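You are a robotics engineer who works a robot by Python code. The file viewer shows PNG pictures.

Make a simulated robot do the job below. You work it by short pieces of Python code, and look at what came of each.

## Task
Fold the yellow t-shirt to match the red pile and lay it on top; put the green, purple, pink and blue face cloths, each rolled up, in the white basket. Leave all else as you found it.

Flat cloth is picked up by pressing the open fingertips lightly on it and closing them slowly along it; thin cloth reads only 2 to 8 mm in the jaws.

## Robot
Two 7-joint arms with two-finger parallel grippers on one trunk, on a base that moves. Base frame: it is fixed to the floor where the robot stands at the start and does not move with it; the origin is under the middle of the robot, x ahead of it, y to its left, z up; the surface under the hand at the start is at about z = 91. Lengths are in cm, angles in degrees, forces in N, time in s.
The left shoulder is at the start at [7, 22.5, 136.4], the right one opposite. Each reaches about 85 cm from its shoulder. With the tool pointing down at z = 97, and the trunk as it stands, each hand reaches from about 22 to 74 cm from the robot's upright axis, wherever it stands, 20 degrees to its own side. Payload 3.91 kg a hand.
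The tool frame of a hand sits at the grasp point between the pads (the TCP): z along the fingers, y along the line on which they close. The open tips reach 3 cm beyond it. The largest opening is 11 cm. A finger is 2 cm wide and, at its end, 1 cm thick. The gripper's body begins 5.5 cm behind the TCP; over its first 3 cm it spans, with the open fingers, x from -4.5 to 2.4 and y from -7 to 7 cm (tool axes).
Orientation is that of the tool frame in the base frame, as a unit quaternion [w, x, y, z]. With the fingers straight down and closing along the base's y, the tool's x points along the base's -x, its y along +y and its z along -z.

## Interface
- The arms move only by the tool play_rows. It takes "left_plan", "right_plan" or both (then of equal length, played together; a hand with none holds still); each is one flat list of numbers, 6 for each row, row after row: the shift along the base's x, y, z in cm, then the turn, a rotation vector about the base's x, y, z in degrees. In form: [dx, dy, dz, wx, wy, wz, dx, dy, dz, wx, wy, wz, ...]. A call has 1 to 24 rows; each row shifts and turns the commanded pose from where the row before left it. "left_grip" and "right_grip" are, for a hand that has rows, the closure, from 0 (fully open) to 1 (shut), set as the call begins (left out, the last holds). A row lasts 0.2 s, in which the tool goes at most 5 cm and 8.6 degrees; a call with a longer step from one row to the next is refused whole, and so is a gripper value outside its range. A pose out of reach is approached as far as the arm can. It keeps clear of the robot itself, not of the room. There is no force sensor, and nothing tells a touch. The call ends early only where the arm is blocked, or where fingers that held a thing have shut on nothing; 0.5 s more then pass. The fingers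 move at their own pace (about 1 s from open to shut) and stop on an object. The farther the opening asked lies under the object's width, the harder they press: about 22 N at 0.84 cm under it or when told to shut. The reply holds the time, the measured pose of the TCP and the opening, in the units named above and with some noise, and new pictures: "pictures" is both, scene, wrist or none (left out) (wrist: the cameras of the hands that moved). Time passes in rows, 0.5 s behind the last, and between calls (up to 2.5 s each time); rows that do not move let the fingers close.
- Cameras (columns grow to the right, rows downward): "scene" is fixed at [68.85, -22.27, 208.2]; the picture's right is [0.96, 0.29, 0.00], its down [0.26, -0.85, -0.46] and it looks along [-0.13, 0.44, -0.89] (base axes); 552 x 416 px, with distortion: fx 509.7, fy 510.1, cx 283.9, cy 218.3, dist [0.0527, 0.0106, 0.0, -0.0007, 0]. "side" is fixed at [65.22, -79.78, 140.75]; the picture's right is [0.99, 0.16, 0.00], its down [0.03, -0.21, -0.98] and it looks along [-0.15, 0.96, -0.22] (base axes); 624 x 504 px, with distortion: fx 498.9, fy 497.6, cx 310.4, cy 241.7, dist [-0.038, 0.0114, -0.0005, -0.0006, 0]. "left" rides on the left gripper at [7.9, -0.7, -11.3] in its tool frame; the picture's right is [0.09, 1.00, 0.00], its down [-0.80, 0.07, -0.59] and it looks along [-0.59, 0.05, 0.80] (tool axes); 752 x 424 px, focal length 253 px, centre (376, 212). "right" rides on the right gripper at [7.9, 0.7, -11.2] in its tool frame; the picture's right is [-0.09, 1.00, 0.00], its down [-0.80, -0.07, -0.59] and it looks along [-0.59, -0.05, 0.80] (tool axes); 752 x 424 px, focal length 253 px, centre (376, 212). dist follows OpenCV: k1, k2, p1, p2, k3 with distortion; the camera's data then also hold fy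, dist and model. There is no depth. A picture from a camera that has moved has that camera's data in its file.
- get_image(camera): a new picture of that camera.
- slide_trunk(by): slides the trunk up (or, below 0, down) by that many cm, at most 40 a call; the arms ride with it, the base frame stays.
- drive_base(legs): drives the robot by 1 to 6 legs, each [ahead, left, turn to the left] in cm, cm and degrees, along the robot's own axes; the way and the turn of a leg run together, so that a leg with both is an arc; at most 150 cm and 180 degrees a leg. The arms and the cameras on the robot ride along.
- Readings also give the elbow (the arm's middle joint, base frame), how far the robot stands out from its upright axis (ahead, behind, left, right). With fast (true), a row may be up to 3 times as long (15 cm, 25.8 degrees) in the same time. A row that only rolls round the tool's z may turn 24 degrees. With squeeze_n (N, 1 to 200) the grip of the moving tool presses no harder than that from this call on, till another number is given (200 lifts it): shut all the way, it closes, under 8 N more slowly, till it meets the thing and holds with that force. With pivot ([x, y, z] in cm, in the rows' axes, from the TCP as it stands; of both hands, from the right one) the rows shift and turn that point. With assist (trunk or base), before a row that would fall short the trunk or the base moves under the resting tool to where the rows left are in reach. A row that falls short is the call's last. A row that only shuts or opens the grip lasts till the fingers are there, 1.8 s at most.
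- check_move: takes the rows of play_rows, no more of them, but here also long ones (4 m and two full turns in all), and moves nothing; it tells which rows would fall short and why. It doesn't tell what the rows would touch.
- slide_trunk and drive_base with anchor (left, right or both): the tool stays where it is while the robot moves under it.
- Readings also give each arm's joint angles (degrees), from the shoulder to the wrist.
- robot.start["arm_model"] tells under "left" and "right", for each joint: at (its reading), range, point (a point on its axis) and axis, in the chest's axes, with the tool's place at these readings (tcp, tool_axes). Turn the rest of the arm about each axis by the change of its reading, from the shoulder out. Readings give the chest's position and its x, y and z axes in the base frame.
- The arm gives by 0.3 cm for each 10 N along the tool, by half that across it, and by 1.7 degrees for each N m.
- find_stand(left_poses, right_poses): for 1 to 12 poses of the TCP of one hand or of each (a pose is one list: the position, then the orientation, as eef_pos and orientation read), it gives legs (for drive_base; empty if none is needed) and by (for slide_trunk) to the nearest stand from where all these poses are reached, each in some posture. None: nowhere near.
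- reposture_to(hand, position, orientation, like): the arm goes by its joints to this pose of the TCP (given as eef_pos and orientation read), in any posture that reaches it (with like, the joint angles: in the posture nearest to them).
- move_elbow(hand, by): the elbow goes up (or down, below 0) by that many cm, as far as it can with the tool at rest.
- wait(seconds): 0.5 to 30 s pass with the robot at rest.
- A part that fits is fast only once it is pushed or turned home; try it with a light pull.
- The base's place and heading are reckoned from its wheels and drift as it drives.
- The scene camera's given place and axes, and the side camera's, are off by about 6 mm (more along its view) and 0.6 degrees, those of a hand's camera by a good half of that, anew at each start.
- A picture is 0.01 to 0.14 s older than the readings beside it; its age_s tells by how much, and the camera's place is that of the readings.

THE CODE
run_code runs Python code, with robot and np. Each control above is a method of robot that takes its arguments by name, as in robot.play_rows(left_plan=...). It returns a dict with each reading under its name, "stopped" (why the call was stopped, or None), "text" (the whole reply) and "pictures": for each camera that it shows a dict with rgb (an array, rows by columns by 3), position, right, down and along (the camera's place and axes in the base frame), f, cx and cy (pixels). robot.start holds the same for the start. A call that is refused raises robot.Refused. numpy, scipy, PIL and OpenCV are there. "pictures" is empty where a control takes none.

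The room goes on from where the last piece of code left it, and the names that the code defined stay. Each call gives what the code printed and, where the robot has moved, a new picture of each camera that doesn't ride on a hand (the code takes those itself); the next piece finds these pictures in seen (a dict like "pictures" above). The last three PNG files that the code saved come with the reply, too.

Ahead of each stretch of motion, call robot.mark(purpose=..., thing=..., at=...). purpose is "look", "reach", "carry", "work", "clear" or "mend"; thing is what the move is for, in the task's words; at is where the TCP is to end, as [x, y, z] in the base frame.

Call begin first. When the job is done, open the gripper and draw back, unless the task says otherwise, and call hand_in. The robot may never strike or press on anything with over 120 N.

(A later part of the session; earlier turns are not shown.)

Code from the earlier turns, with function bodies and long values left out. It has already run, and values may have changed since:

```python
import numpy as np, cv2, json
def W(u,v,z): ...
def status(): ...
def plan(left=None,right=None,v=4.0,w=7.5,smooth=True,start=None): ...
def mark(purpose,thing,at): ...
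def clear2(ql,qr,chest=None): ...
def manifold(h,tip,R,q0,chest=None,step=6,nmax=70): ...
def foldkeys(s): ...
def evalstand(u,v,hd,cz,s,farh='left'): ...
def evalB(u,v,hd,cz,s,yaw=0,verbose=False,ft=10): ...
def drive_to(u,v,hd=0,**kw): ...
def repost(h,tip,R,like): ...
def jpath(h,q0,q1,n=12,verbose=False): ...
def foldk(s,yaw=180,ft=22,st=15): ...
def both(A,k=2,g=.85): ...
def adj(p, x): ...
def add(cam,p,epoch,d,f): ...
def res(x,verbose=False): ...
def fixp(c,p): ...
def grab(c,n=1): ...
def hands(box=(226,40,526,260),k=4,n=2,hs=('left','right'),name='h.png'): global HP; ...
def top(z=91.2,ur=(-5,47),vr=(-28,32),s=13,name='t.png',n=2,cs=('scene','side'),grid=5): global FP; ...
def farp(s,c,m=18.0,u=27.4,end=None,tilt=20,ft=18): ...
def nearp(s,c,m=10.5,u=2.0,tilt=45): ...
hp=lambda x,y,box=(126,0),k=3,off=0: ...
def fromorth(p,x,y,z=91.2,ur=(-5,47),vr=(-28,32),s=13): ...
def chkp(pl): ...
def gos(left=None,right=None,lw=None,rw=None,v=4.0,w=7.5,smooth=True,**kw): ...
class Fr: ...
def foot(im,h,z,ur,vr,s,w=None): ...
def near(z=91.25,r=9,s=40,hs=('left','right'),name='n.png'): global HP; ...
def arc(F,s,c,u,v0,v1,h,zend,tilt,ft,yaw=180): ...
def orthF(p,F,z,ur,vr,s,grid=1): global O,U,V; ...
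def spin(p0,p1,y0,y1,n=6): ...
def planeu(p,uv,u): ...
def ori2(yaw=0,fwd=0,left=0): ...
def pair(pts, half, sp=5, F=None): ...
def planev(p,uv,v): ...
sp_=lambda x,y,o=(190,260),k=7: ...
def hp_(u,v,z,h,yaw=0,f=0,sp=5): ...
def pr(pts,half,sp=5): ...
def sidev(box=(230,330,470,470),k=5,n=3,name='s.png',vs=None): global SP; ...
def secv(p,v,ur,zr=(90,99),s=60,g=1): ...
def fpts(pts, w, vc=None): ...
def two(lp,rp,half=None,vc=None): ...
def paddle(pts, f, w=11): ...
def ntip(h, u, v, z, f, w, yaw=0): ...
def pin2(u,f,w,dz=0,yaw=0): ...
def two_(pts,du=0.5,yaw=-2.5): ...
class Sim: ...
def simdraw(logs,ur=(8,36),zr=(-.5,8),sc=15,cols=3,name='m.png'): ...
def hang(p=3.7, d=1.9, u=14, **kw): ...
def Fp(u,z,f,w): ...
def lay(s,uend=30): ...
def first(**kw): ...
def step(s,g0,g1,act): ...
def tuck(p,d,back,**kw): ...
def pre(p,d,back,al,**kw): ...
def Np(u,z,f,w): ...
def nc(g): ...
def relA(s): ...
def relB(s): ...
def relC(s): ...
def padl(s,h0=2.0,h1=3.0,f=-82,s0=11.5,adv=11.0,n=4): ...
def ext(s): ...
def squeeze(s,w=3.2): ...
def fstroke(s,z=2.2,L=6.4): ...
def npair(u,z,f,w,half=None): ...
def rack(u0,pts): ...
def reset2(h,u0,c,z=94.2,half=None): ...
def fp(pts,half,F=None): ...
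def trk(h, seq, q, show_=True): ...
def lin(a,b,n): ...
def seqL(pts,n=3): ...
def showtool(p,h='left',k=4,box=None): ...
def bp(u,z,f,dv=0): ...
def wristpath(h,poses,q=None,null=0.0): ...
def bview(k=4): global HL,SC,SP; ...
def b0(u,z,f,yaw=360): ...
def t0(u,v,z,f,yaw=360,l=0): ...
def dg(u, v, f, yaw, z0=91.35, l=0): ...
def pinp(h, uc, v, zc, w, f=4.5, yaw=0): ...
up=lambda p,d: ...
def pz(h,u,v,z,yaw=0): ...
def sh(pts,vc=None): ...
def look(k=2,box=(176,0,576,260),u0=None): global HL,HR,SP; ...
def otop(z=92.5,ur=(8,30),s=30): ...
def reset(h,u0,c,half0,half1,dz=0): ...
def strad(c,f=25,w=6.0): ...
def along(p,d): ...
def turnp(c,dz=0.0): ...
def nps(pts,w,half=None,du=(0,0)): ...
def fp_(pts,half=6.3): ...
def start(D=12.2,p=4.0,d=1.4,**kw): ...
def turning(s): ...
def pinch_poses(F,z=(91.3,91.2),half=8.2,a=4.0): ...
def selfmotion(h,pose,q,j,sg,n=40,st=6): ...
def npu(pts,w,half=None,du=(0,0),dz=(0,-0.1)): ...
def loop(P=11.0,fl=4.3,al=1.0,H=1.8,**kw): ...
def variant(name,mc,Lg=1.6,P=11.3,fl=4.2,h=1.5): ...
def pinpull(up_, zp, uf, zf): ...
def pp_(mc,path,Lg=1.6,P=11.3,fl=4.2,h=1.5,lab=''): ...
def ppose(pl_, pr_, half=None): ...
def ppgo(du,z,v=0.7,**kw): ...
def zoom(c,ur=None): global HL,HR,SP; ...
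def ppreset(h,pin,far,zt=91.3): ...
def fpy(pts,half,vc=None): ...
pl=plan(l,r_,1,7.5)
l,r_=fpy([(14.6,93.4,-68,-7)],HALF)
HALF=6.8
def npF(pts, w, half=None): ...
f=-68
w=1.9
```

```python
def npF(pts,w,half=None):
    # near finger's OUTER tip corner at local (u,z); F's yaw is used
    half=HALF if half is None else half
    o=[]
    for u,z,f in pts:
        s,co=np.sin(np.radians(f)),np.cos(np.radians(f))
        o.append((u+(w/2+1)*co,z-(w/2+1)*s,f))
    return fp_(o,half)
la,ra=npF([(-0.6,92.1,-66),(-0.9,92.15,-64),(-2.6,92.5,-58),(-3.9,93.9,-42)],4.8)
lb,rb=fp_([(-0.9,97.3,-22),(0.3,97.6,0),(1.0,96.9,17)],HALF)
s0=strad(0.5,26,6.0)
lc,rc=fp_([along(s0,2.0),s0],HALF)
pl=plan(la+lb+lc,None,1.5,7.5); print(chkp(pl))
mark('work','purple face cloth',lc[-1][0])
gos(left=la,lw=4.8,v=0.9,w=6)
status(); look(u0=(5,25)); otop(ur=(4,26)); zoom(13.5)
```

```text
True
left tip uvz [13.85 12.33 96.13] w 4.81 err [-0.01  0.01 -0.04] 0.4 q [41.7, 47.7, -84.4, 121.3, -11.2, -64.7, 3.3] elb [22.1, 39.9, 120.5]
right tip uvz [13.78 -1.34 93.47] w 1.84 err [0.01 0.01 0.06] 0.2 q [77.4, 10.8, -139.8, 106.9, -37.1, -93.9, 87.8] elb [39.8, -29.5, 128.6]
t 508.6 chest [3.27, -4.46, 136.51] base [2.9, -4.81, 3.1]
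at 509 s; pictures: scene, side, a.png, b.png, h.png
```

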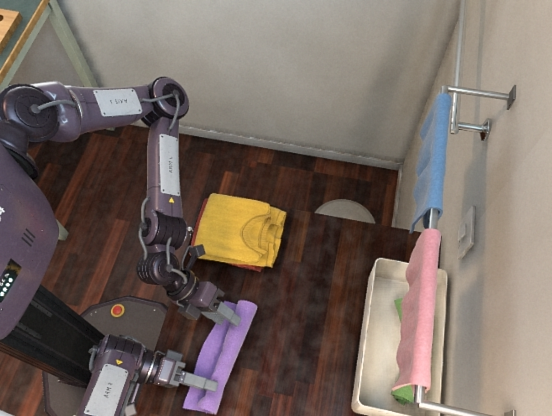

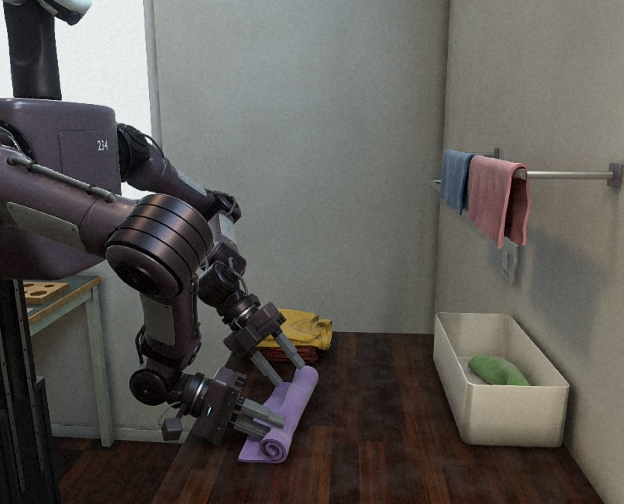

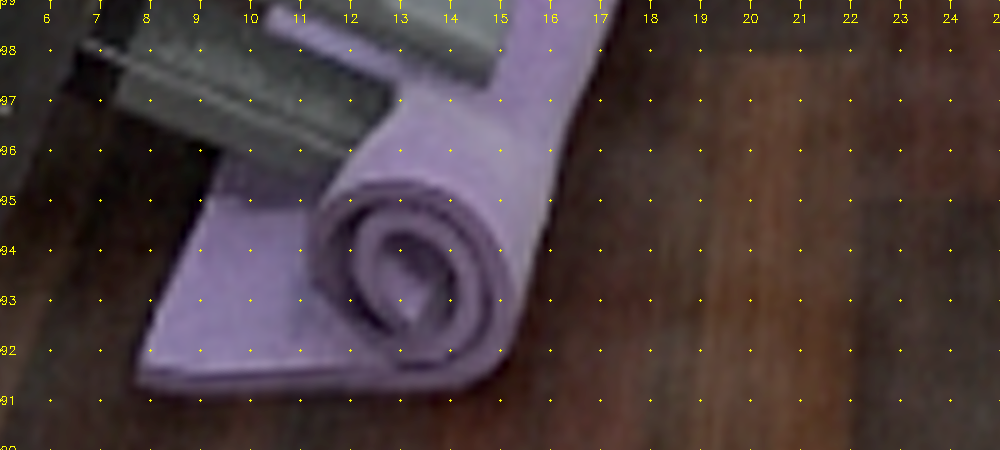

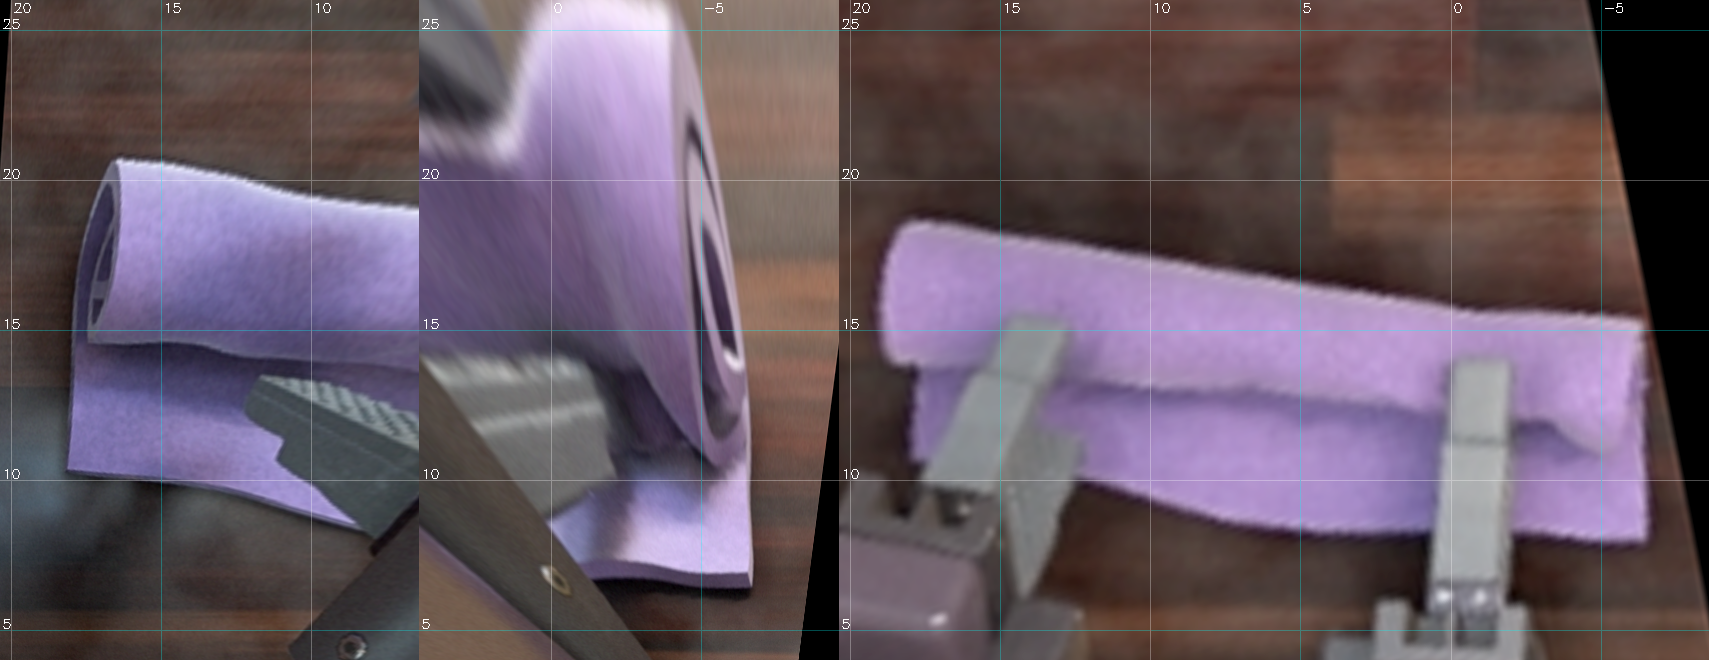

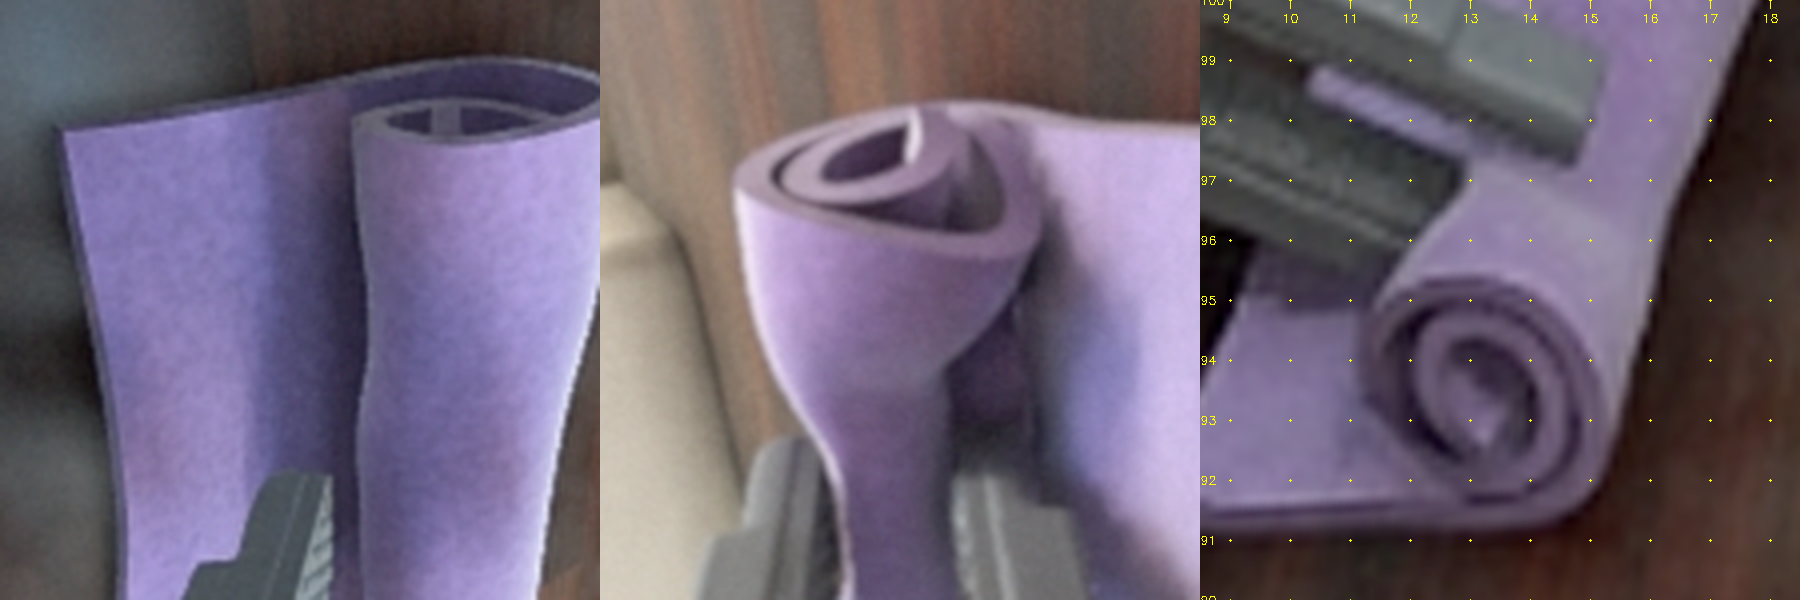

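```python
s0=strad(0.25,26,5.6)
lc,rc=fp_([along(s0,2.0),s0],HALF)
gos(left=lb+lc,lw=5.6,v=1.5,w=7.5)
status(); look(u0=(5,25)); otop(ur=(4,26)); zoom(13.5)
```

```text
left tip uvz [15.37 12.13 92.79] w 5.6 err [-0.04  0.01 -0.07] 0.3 q [83.7, 1.2, -120.6, 48.9, -78.2, 36.4, 41.9] elb [38.4, 18.7, 132.2]
right tip uvz [13.79 -1.43 93.46] w 1.84 err [ 0.03 -0.08  0.05] 0.2 q [77.4, 11.0, -139.7, 107.1, -37.2, -94.2, 87.7] elb [39.8, -29.6, 128.5]
t 512.4 chest [3.42, -4.57, 136.47] base [2.9, -4.82, 3.1]
at 512 s; pictures: scene, side, a.png, b.png, h.png
```

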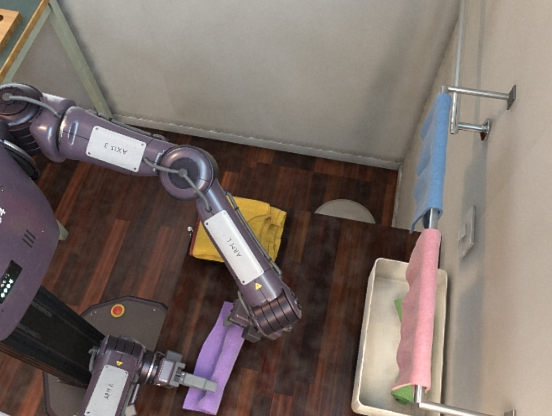

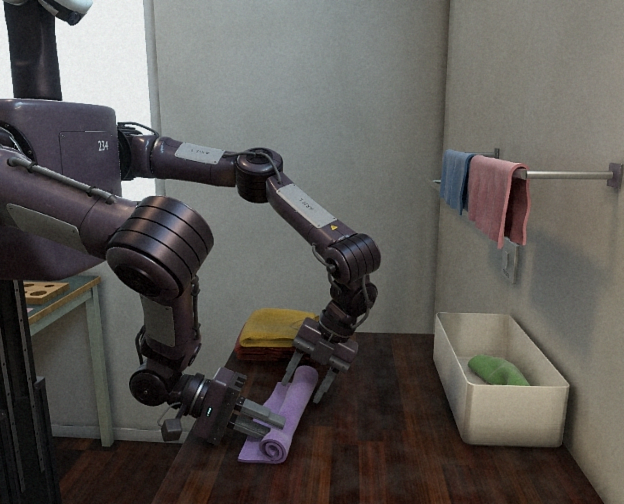

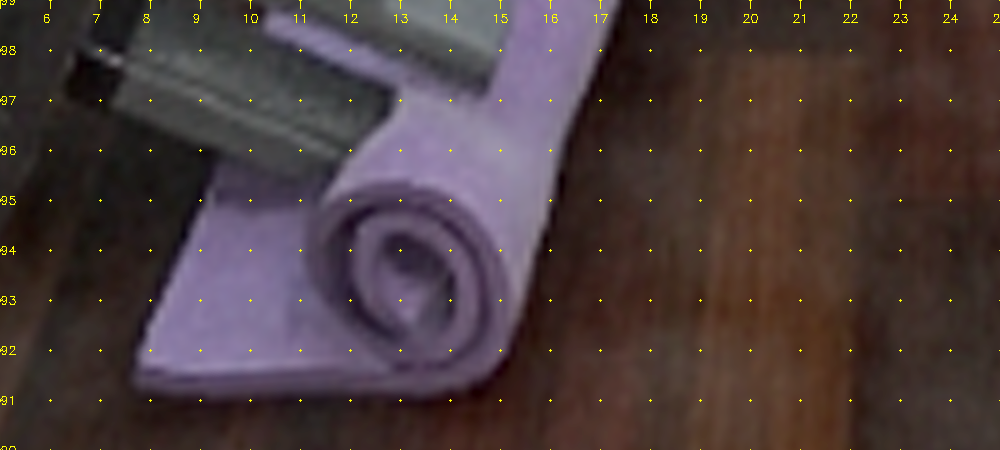

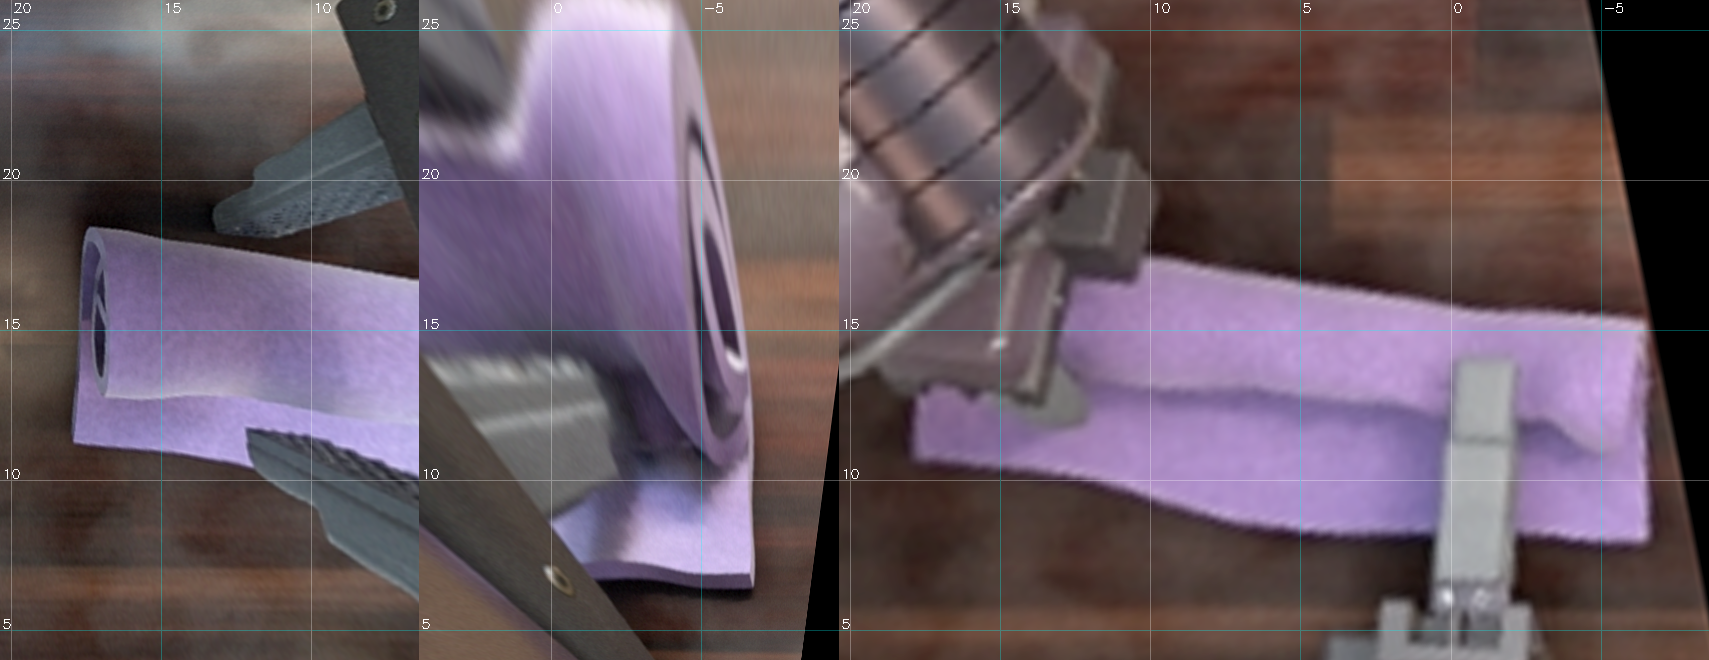

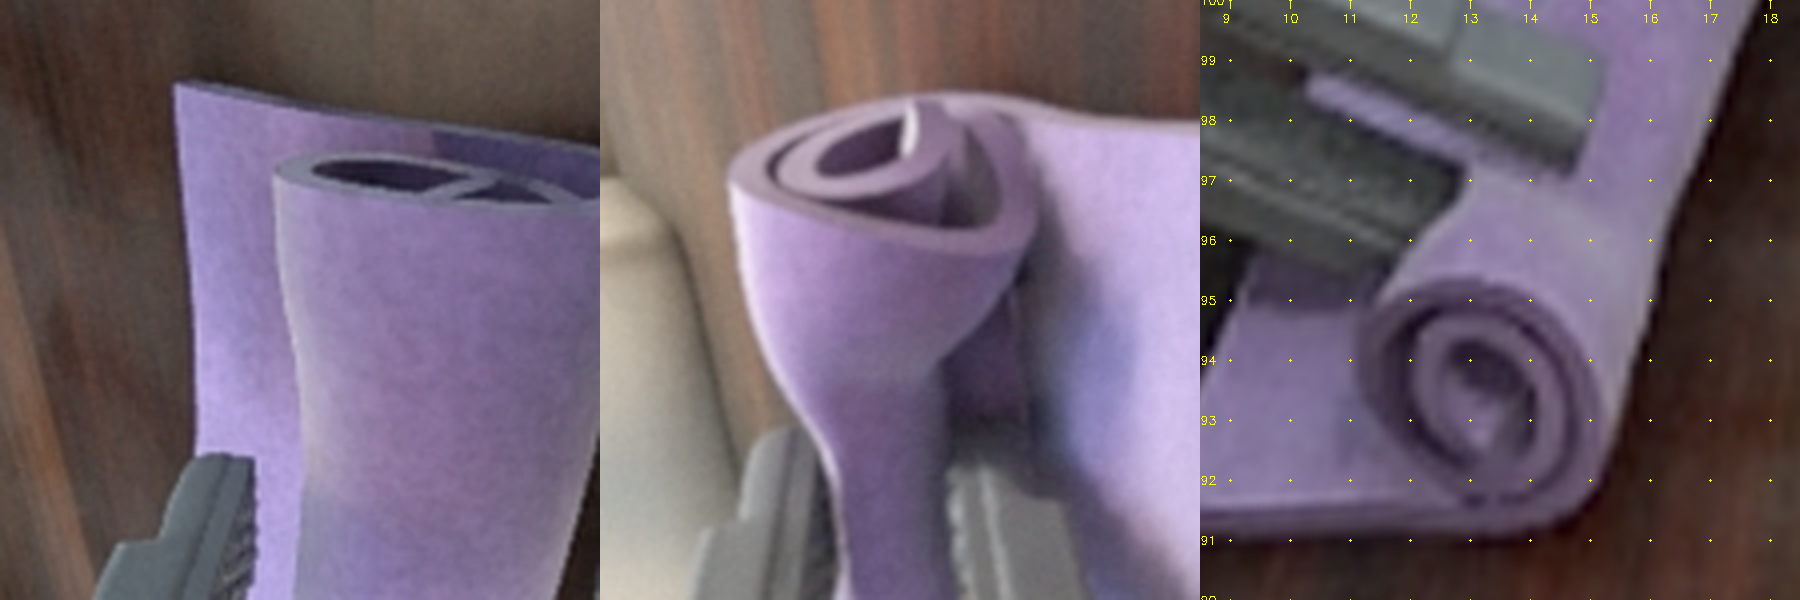

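```python
s0r=strad(0.5,26,5.6)
lc,rc=fp_([along(s0r,2.0),s0r],HALF)
pl=plan(None,ra+rb+rc,1.5,7.5); print(chkp(pl))
pl=plan(None,ra,0.9,6); print(chkp(pl))
l,r_=fp_([(-0.25,92.15,25)],HALF)
gos(left=l,lw=2.0,v=0.25,w=5)
status(); look(u0=(5,25)); otop(ur=(4,26)); zoom(13.8)
```

```text
True
True
left tip uvz [14.95 12.19 92.12] w 2.09 err [-0.03 -0.   -0.03] 0.4 q [84.6, 2.6, -122.1, 53.3, -74.2, 35.8, 46.0] elb [38.4, 19.5, 132.6]
right tip uvz [13.78 -1.42 93.46] w 1.84 err [ 0.02 -0.07  0.05] 0.2 q [77.3, 10.9, -139.7, 107.0, -37.1, -94.2, 87.7] elb [39.8, -29.6, 128.5]
t 513.7 chest [3.41, -4.56, 136.51] base [2.9, -4.81, 3.1]
at 514 s; pictures: scene, side, a.png, b.png, h.png
```

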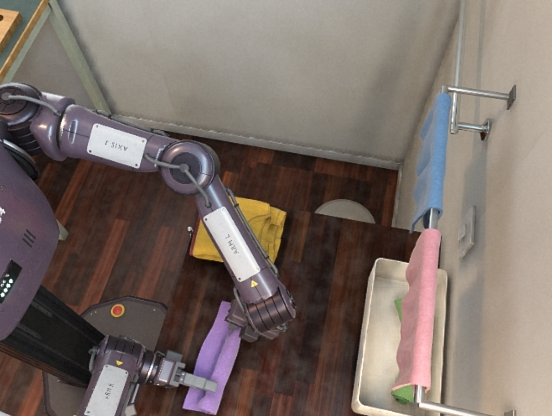

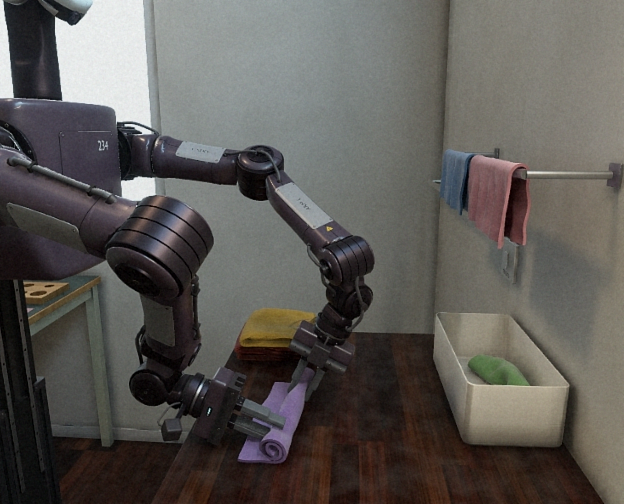

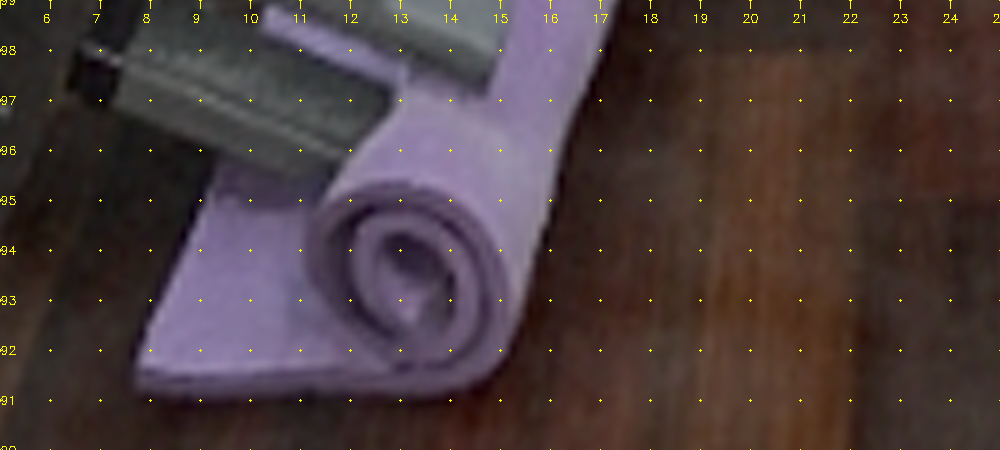

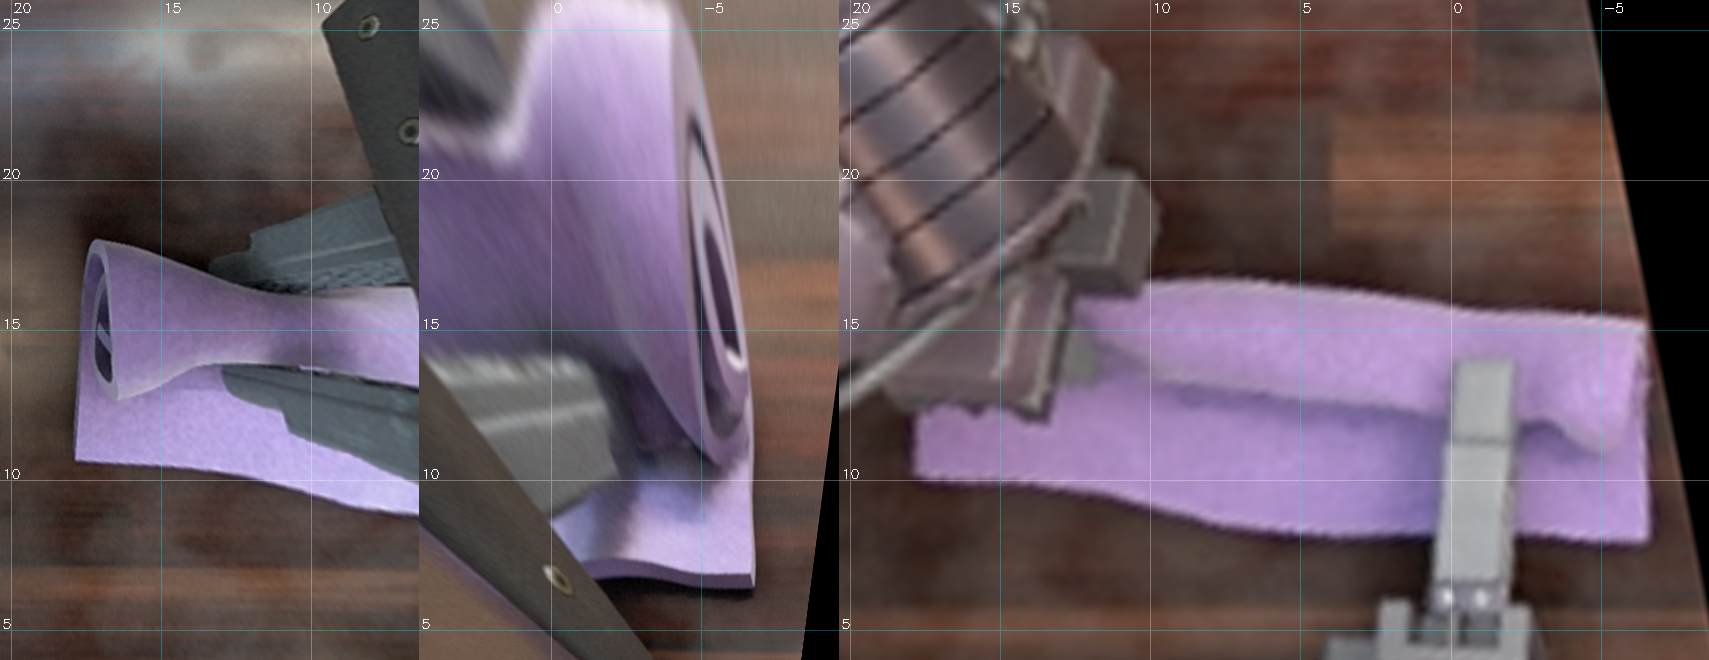

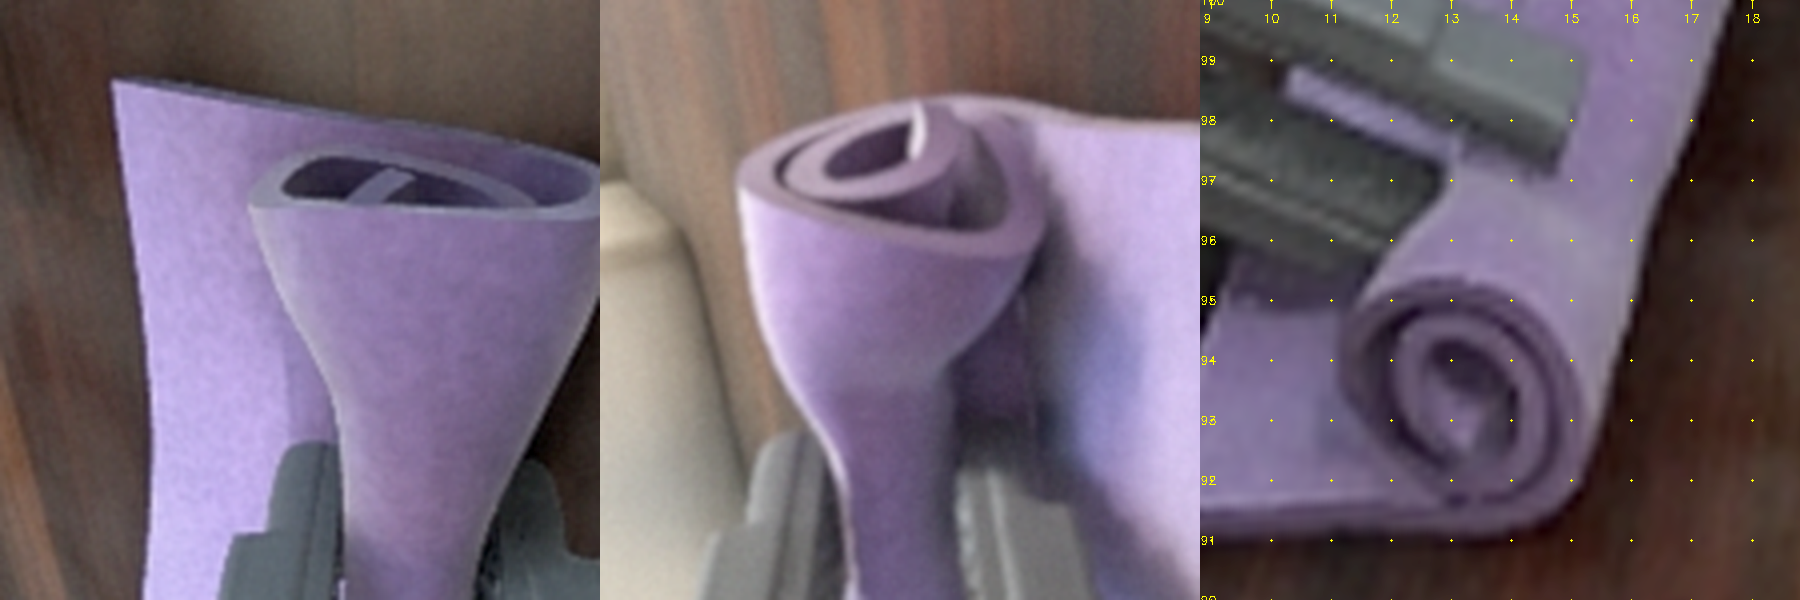

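```python
mark('work','purple face cloth',rc[-1][0])
gos(right=ra,rw=4.8,v=0.9,w=6)
status(); look(u0=(5,25)); otop(ur=(4,26)); zoom(13.8)
pl=plan(None,rb+rc,1.5,7.5); print(chkp(pl))
```

```text
left tip uvz [14.96 12.14 92.12] w 2.07 err [-0.02 -0.04 -0.03] 0.5 q [84.6, 2.6, -122.1, 53.3, -74.2, 35.8, 46.0] elb [38.4, 19.5, 132.6]
right tip uvz [12.23 -1.17 96.2 ] w 4.82 err [0.02 0.   0.01] 0.4 q [69.7, 33.9, -106.4, 119.5, -56.9, -69.7, 74.0] elb [35.9, -40.6, 127.0]
t 516.7 chest [3.43, -4.61, 136.51] base [2.9, -4.81, 3.1]
True
at 517 s; pictures: scene, side, a.png, b.png, h.png
```

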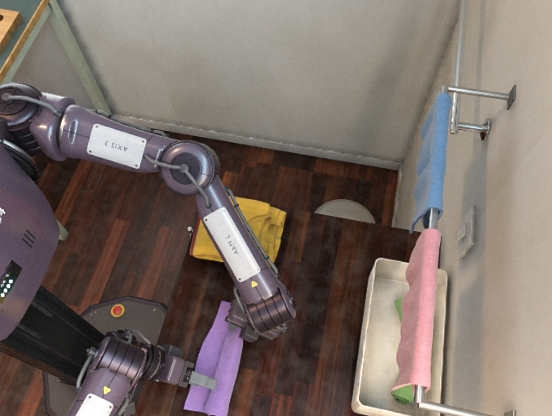

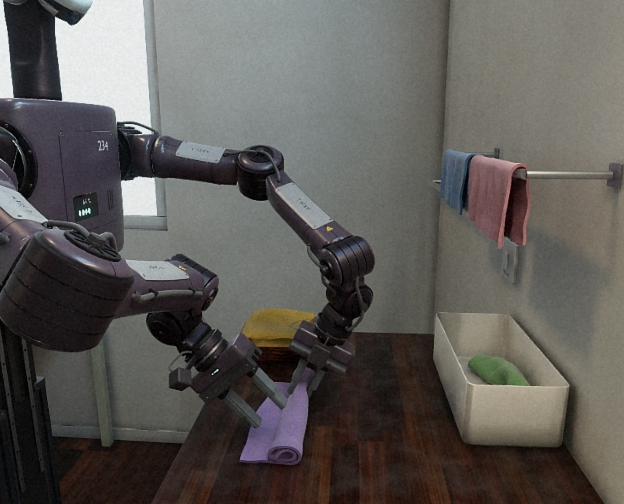

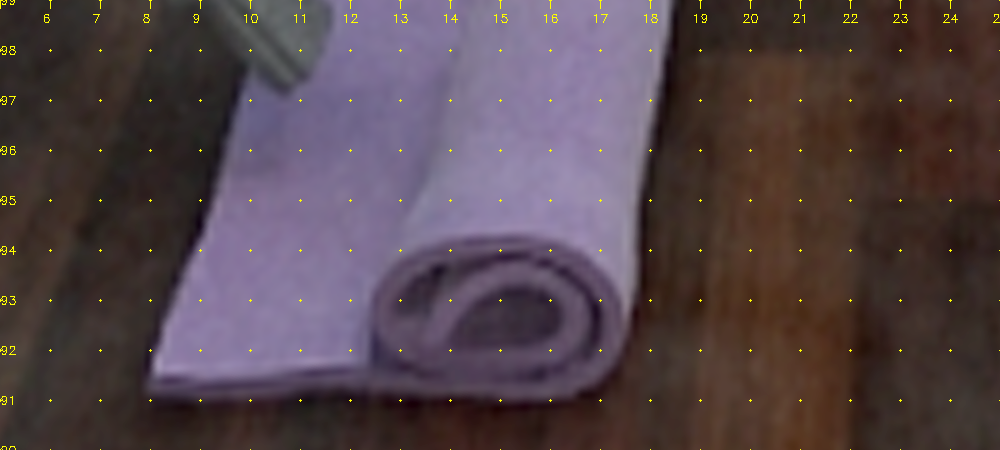

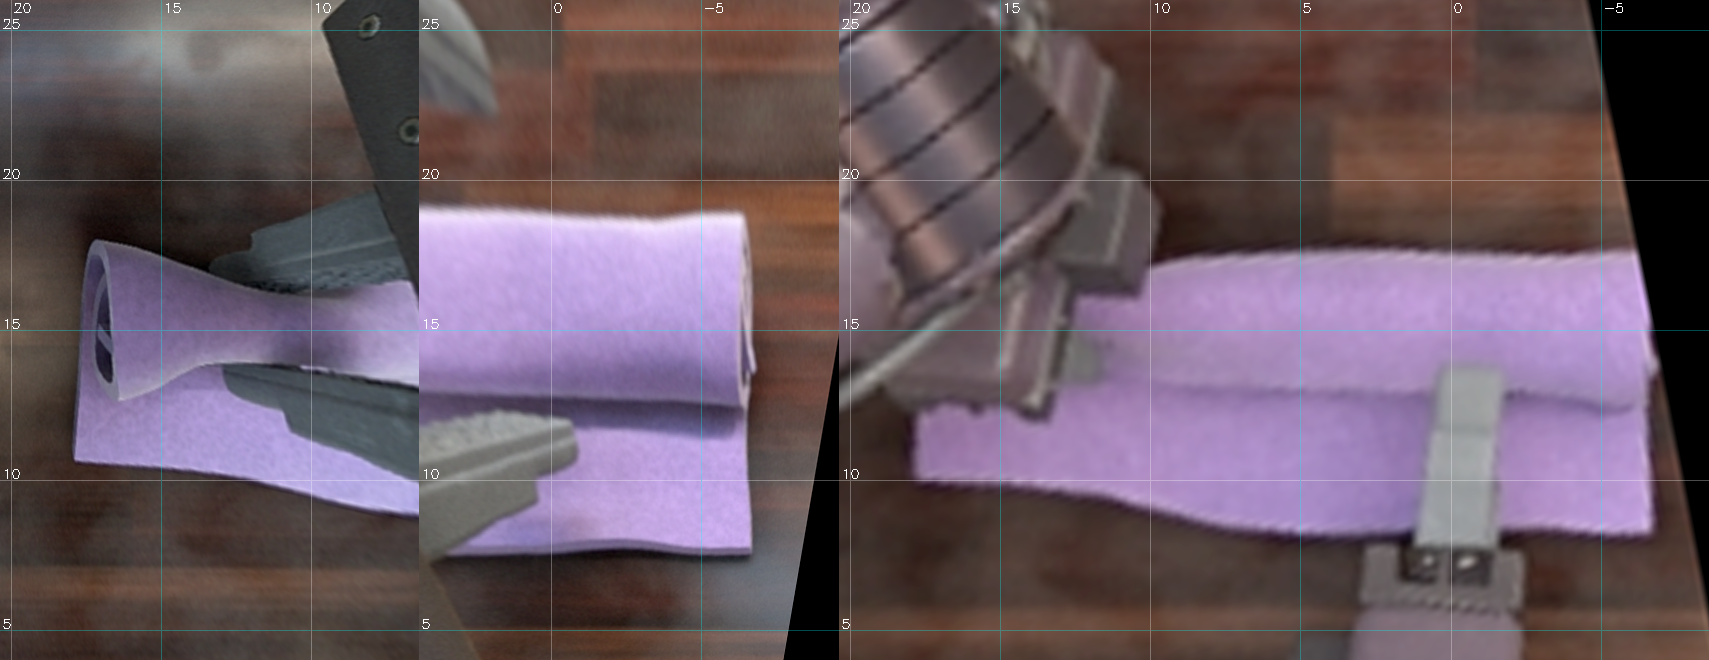

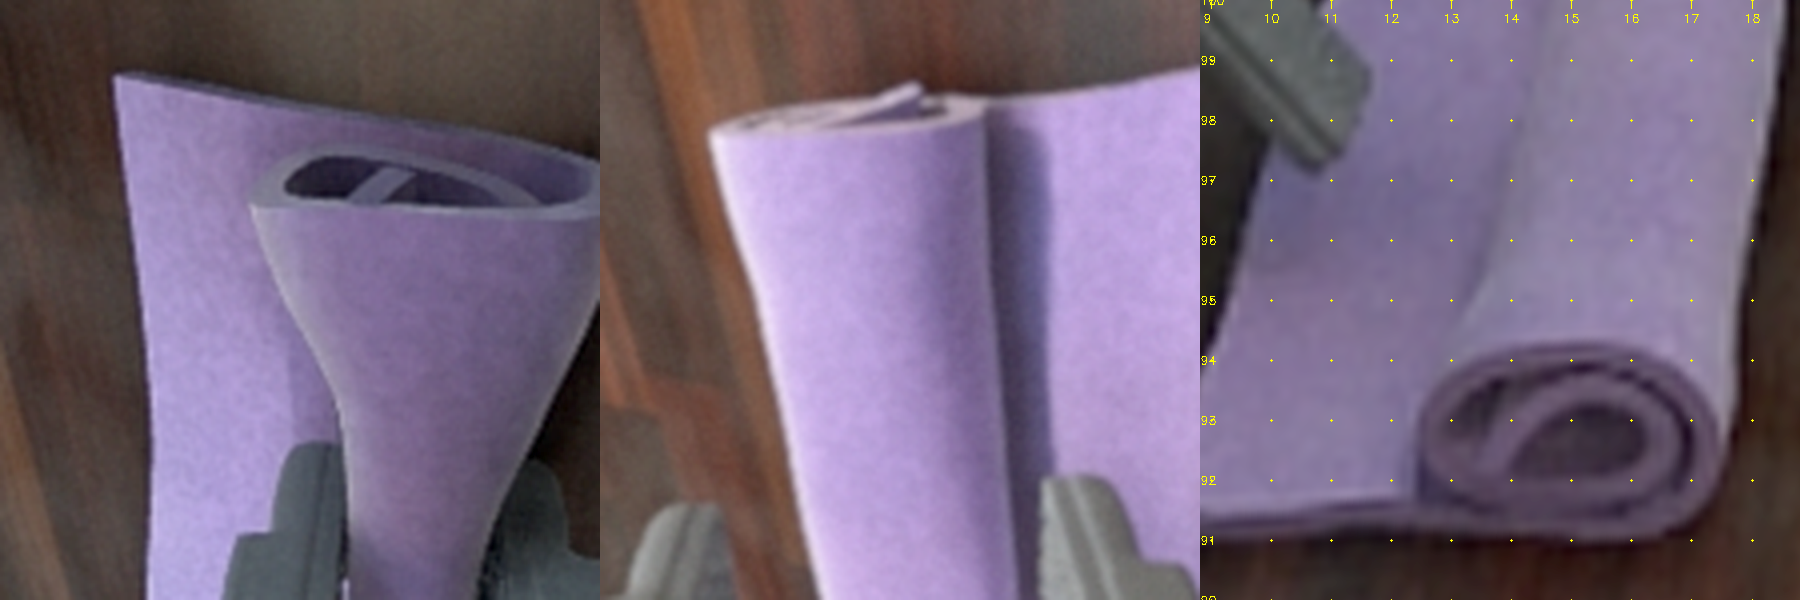

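```python
s0r=strad(1.45,28,6.2)
lb,rb=fp_([(-0.3,97.3,-22),(1.2,97.5,0),(2.1,96.8,18)],HALF)
lc,rc=fp_([along(s0r,2.0),s0r],HALF)
gos(right=rb+rc,rw=6.2,v=1.5,w=7.5)
status(); look(u0=(5,25)); otop(ur=(4,26)); zoom(14.8)
```

```text
left tip uvz [14.95 12.23 92.13] w 2.07 err [-0.03  0.05 -0.02] 0.5 q [84.6, 3.0, -121.9, 53.9, -74.2, 35.4, 46.2] elb [38.4, 19.7, 132.7]
right tip uvz [15.04 -1.54 93.18] w 6.23 err [-0.04 -0.01  0.06] 0.2 q [86.1, 7.2, -122.8, 55.7, -71.7, 40.5, 54.6] elb [40.9, -27.2, 133.4]
t 520.3 chest [3.54, -4.56, 136.52] base [2.9, -4.81, 3.1]
at 520 s; pictures: scene, side, a.png, b.png, h.png
```

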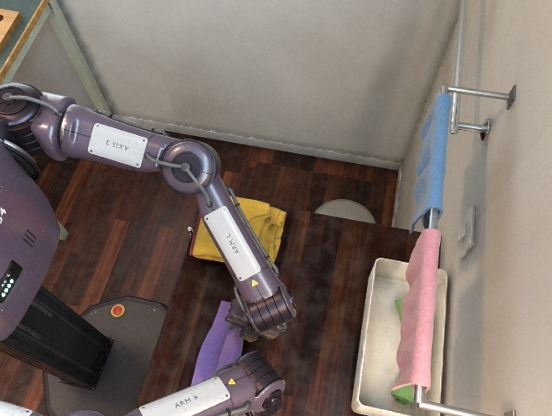

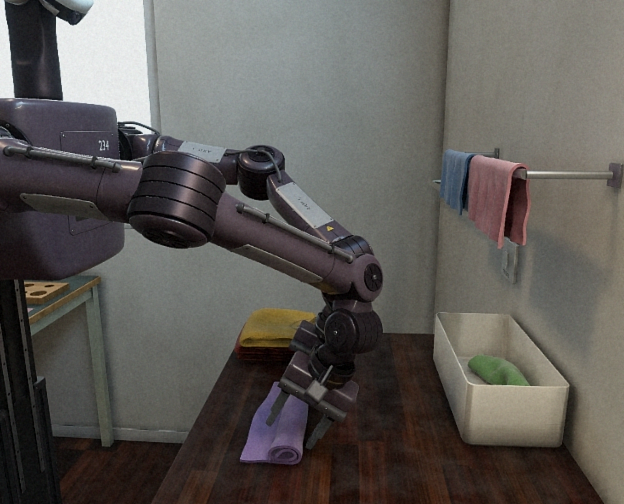

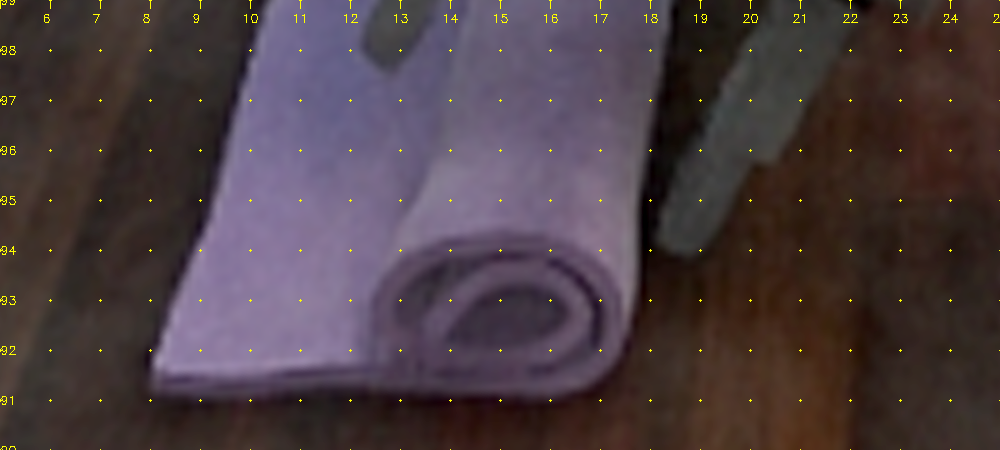

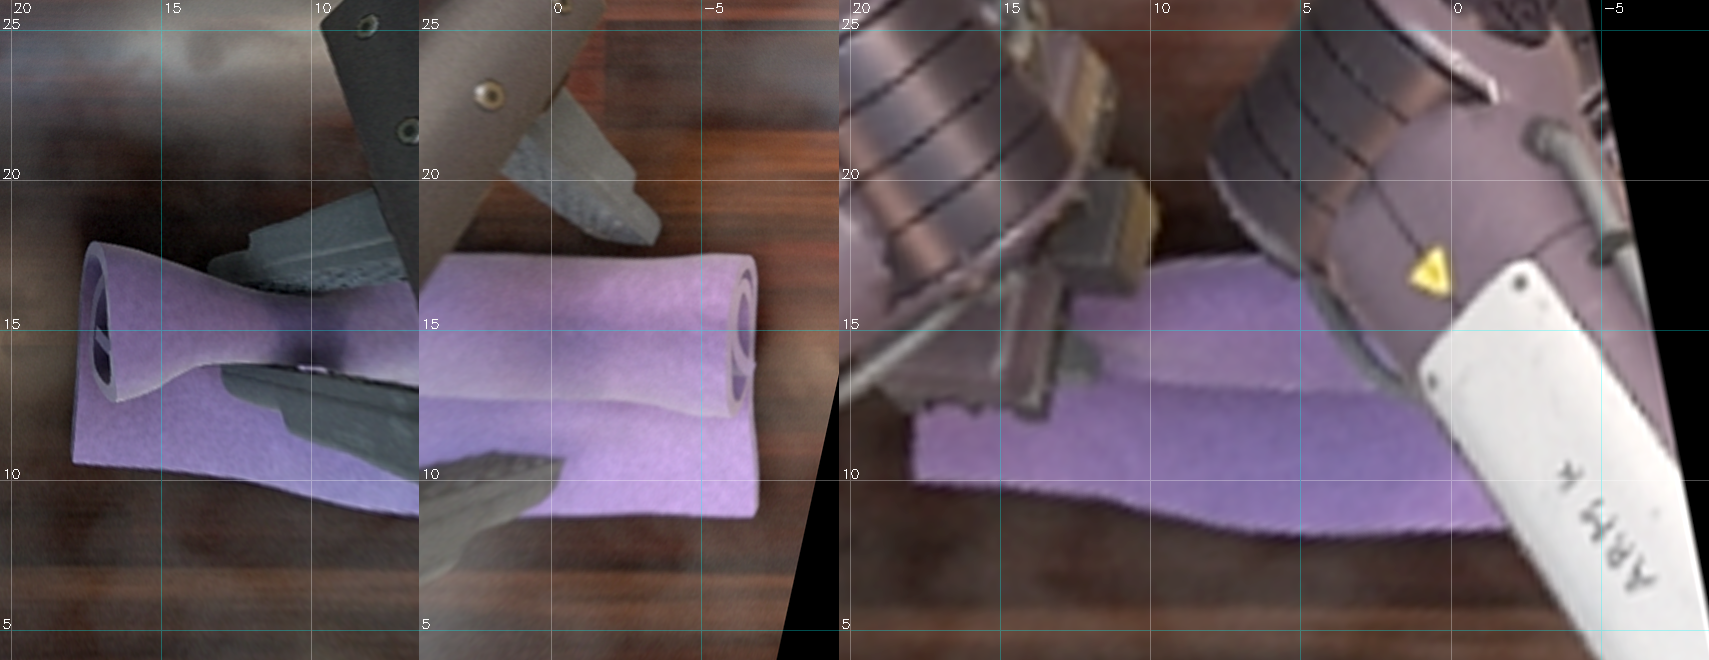

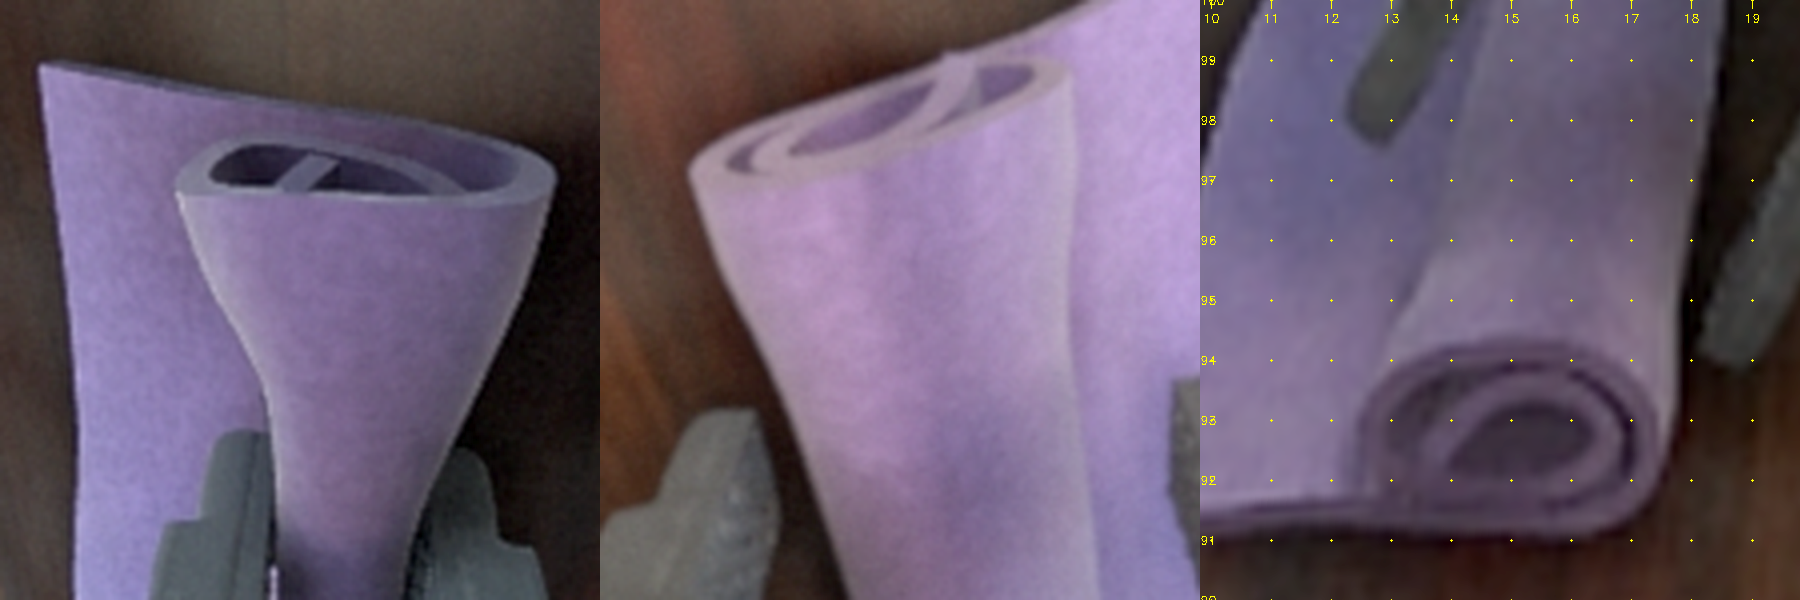

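```python
l,_=fp_([(-0.4,92.65,0),(-0.7,93.0,-25),(-1.0,93.25,-48),(-1.2,93.35,-64)],HALF)
_,r_=fp_([(s0r[0]-0.3,s0r[1],28),(s0r[0]-0.6,s0r[1],28),(s0r[0]-0.85,s0r[1],28),(s0r[0]-1.0,s0r[1],28)],HALF)
pl=plan(l,r_,1,7.5); print(chkp(pl))
mark('work','purple face cloth',l[-1][0])
gos(l,r_,v=1,w=7.5)
status(); look(u0=(5,25)); otop(ur=(4,26)); zoom(14)
```

```text
True
left tip uvz [14.04 12.26 93.29] w 2.0 err [ 0.01 -0.03 -0.05] 0.2 q [65.1, 21.7, -147.3, 104.7, 79.9, -64.2, -28.5] elb [33.0, 29.6, 123.1]
right tip uvz [14.01 -1.47 93.16] w 6.23 err [-0.08 -0.06  0.04] 0.2 q [86.1, 9.2, -121.2, 59.3, -71.4, 38.2, 56.2] elb [40.9, -28.2, 133.5]
t 524.6 chest [3.41, -4.49, 136.52] base [2.9, -4.81, 3.1]
at 525 s; pictures: scene, side, a.png, b.png, h.png
```

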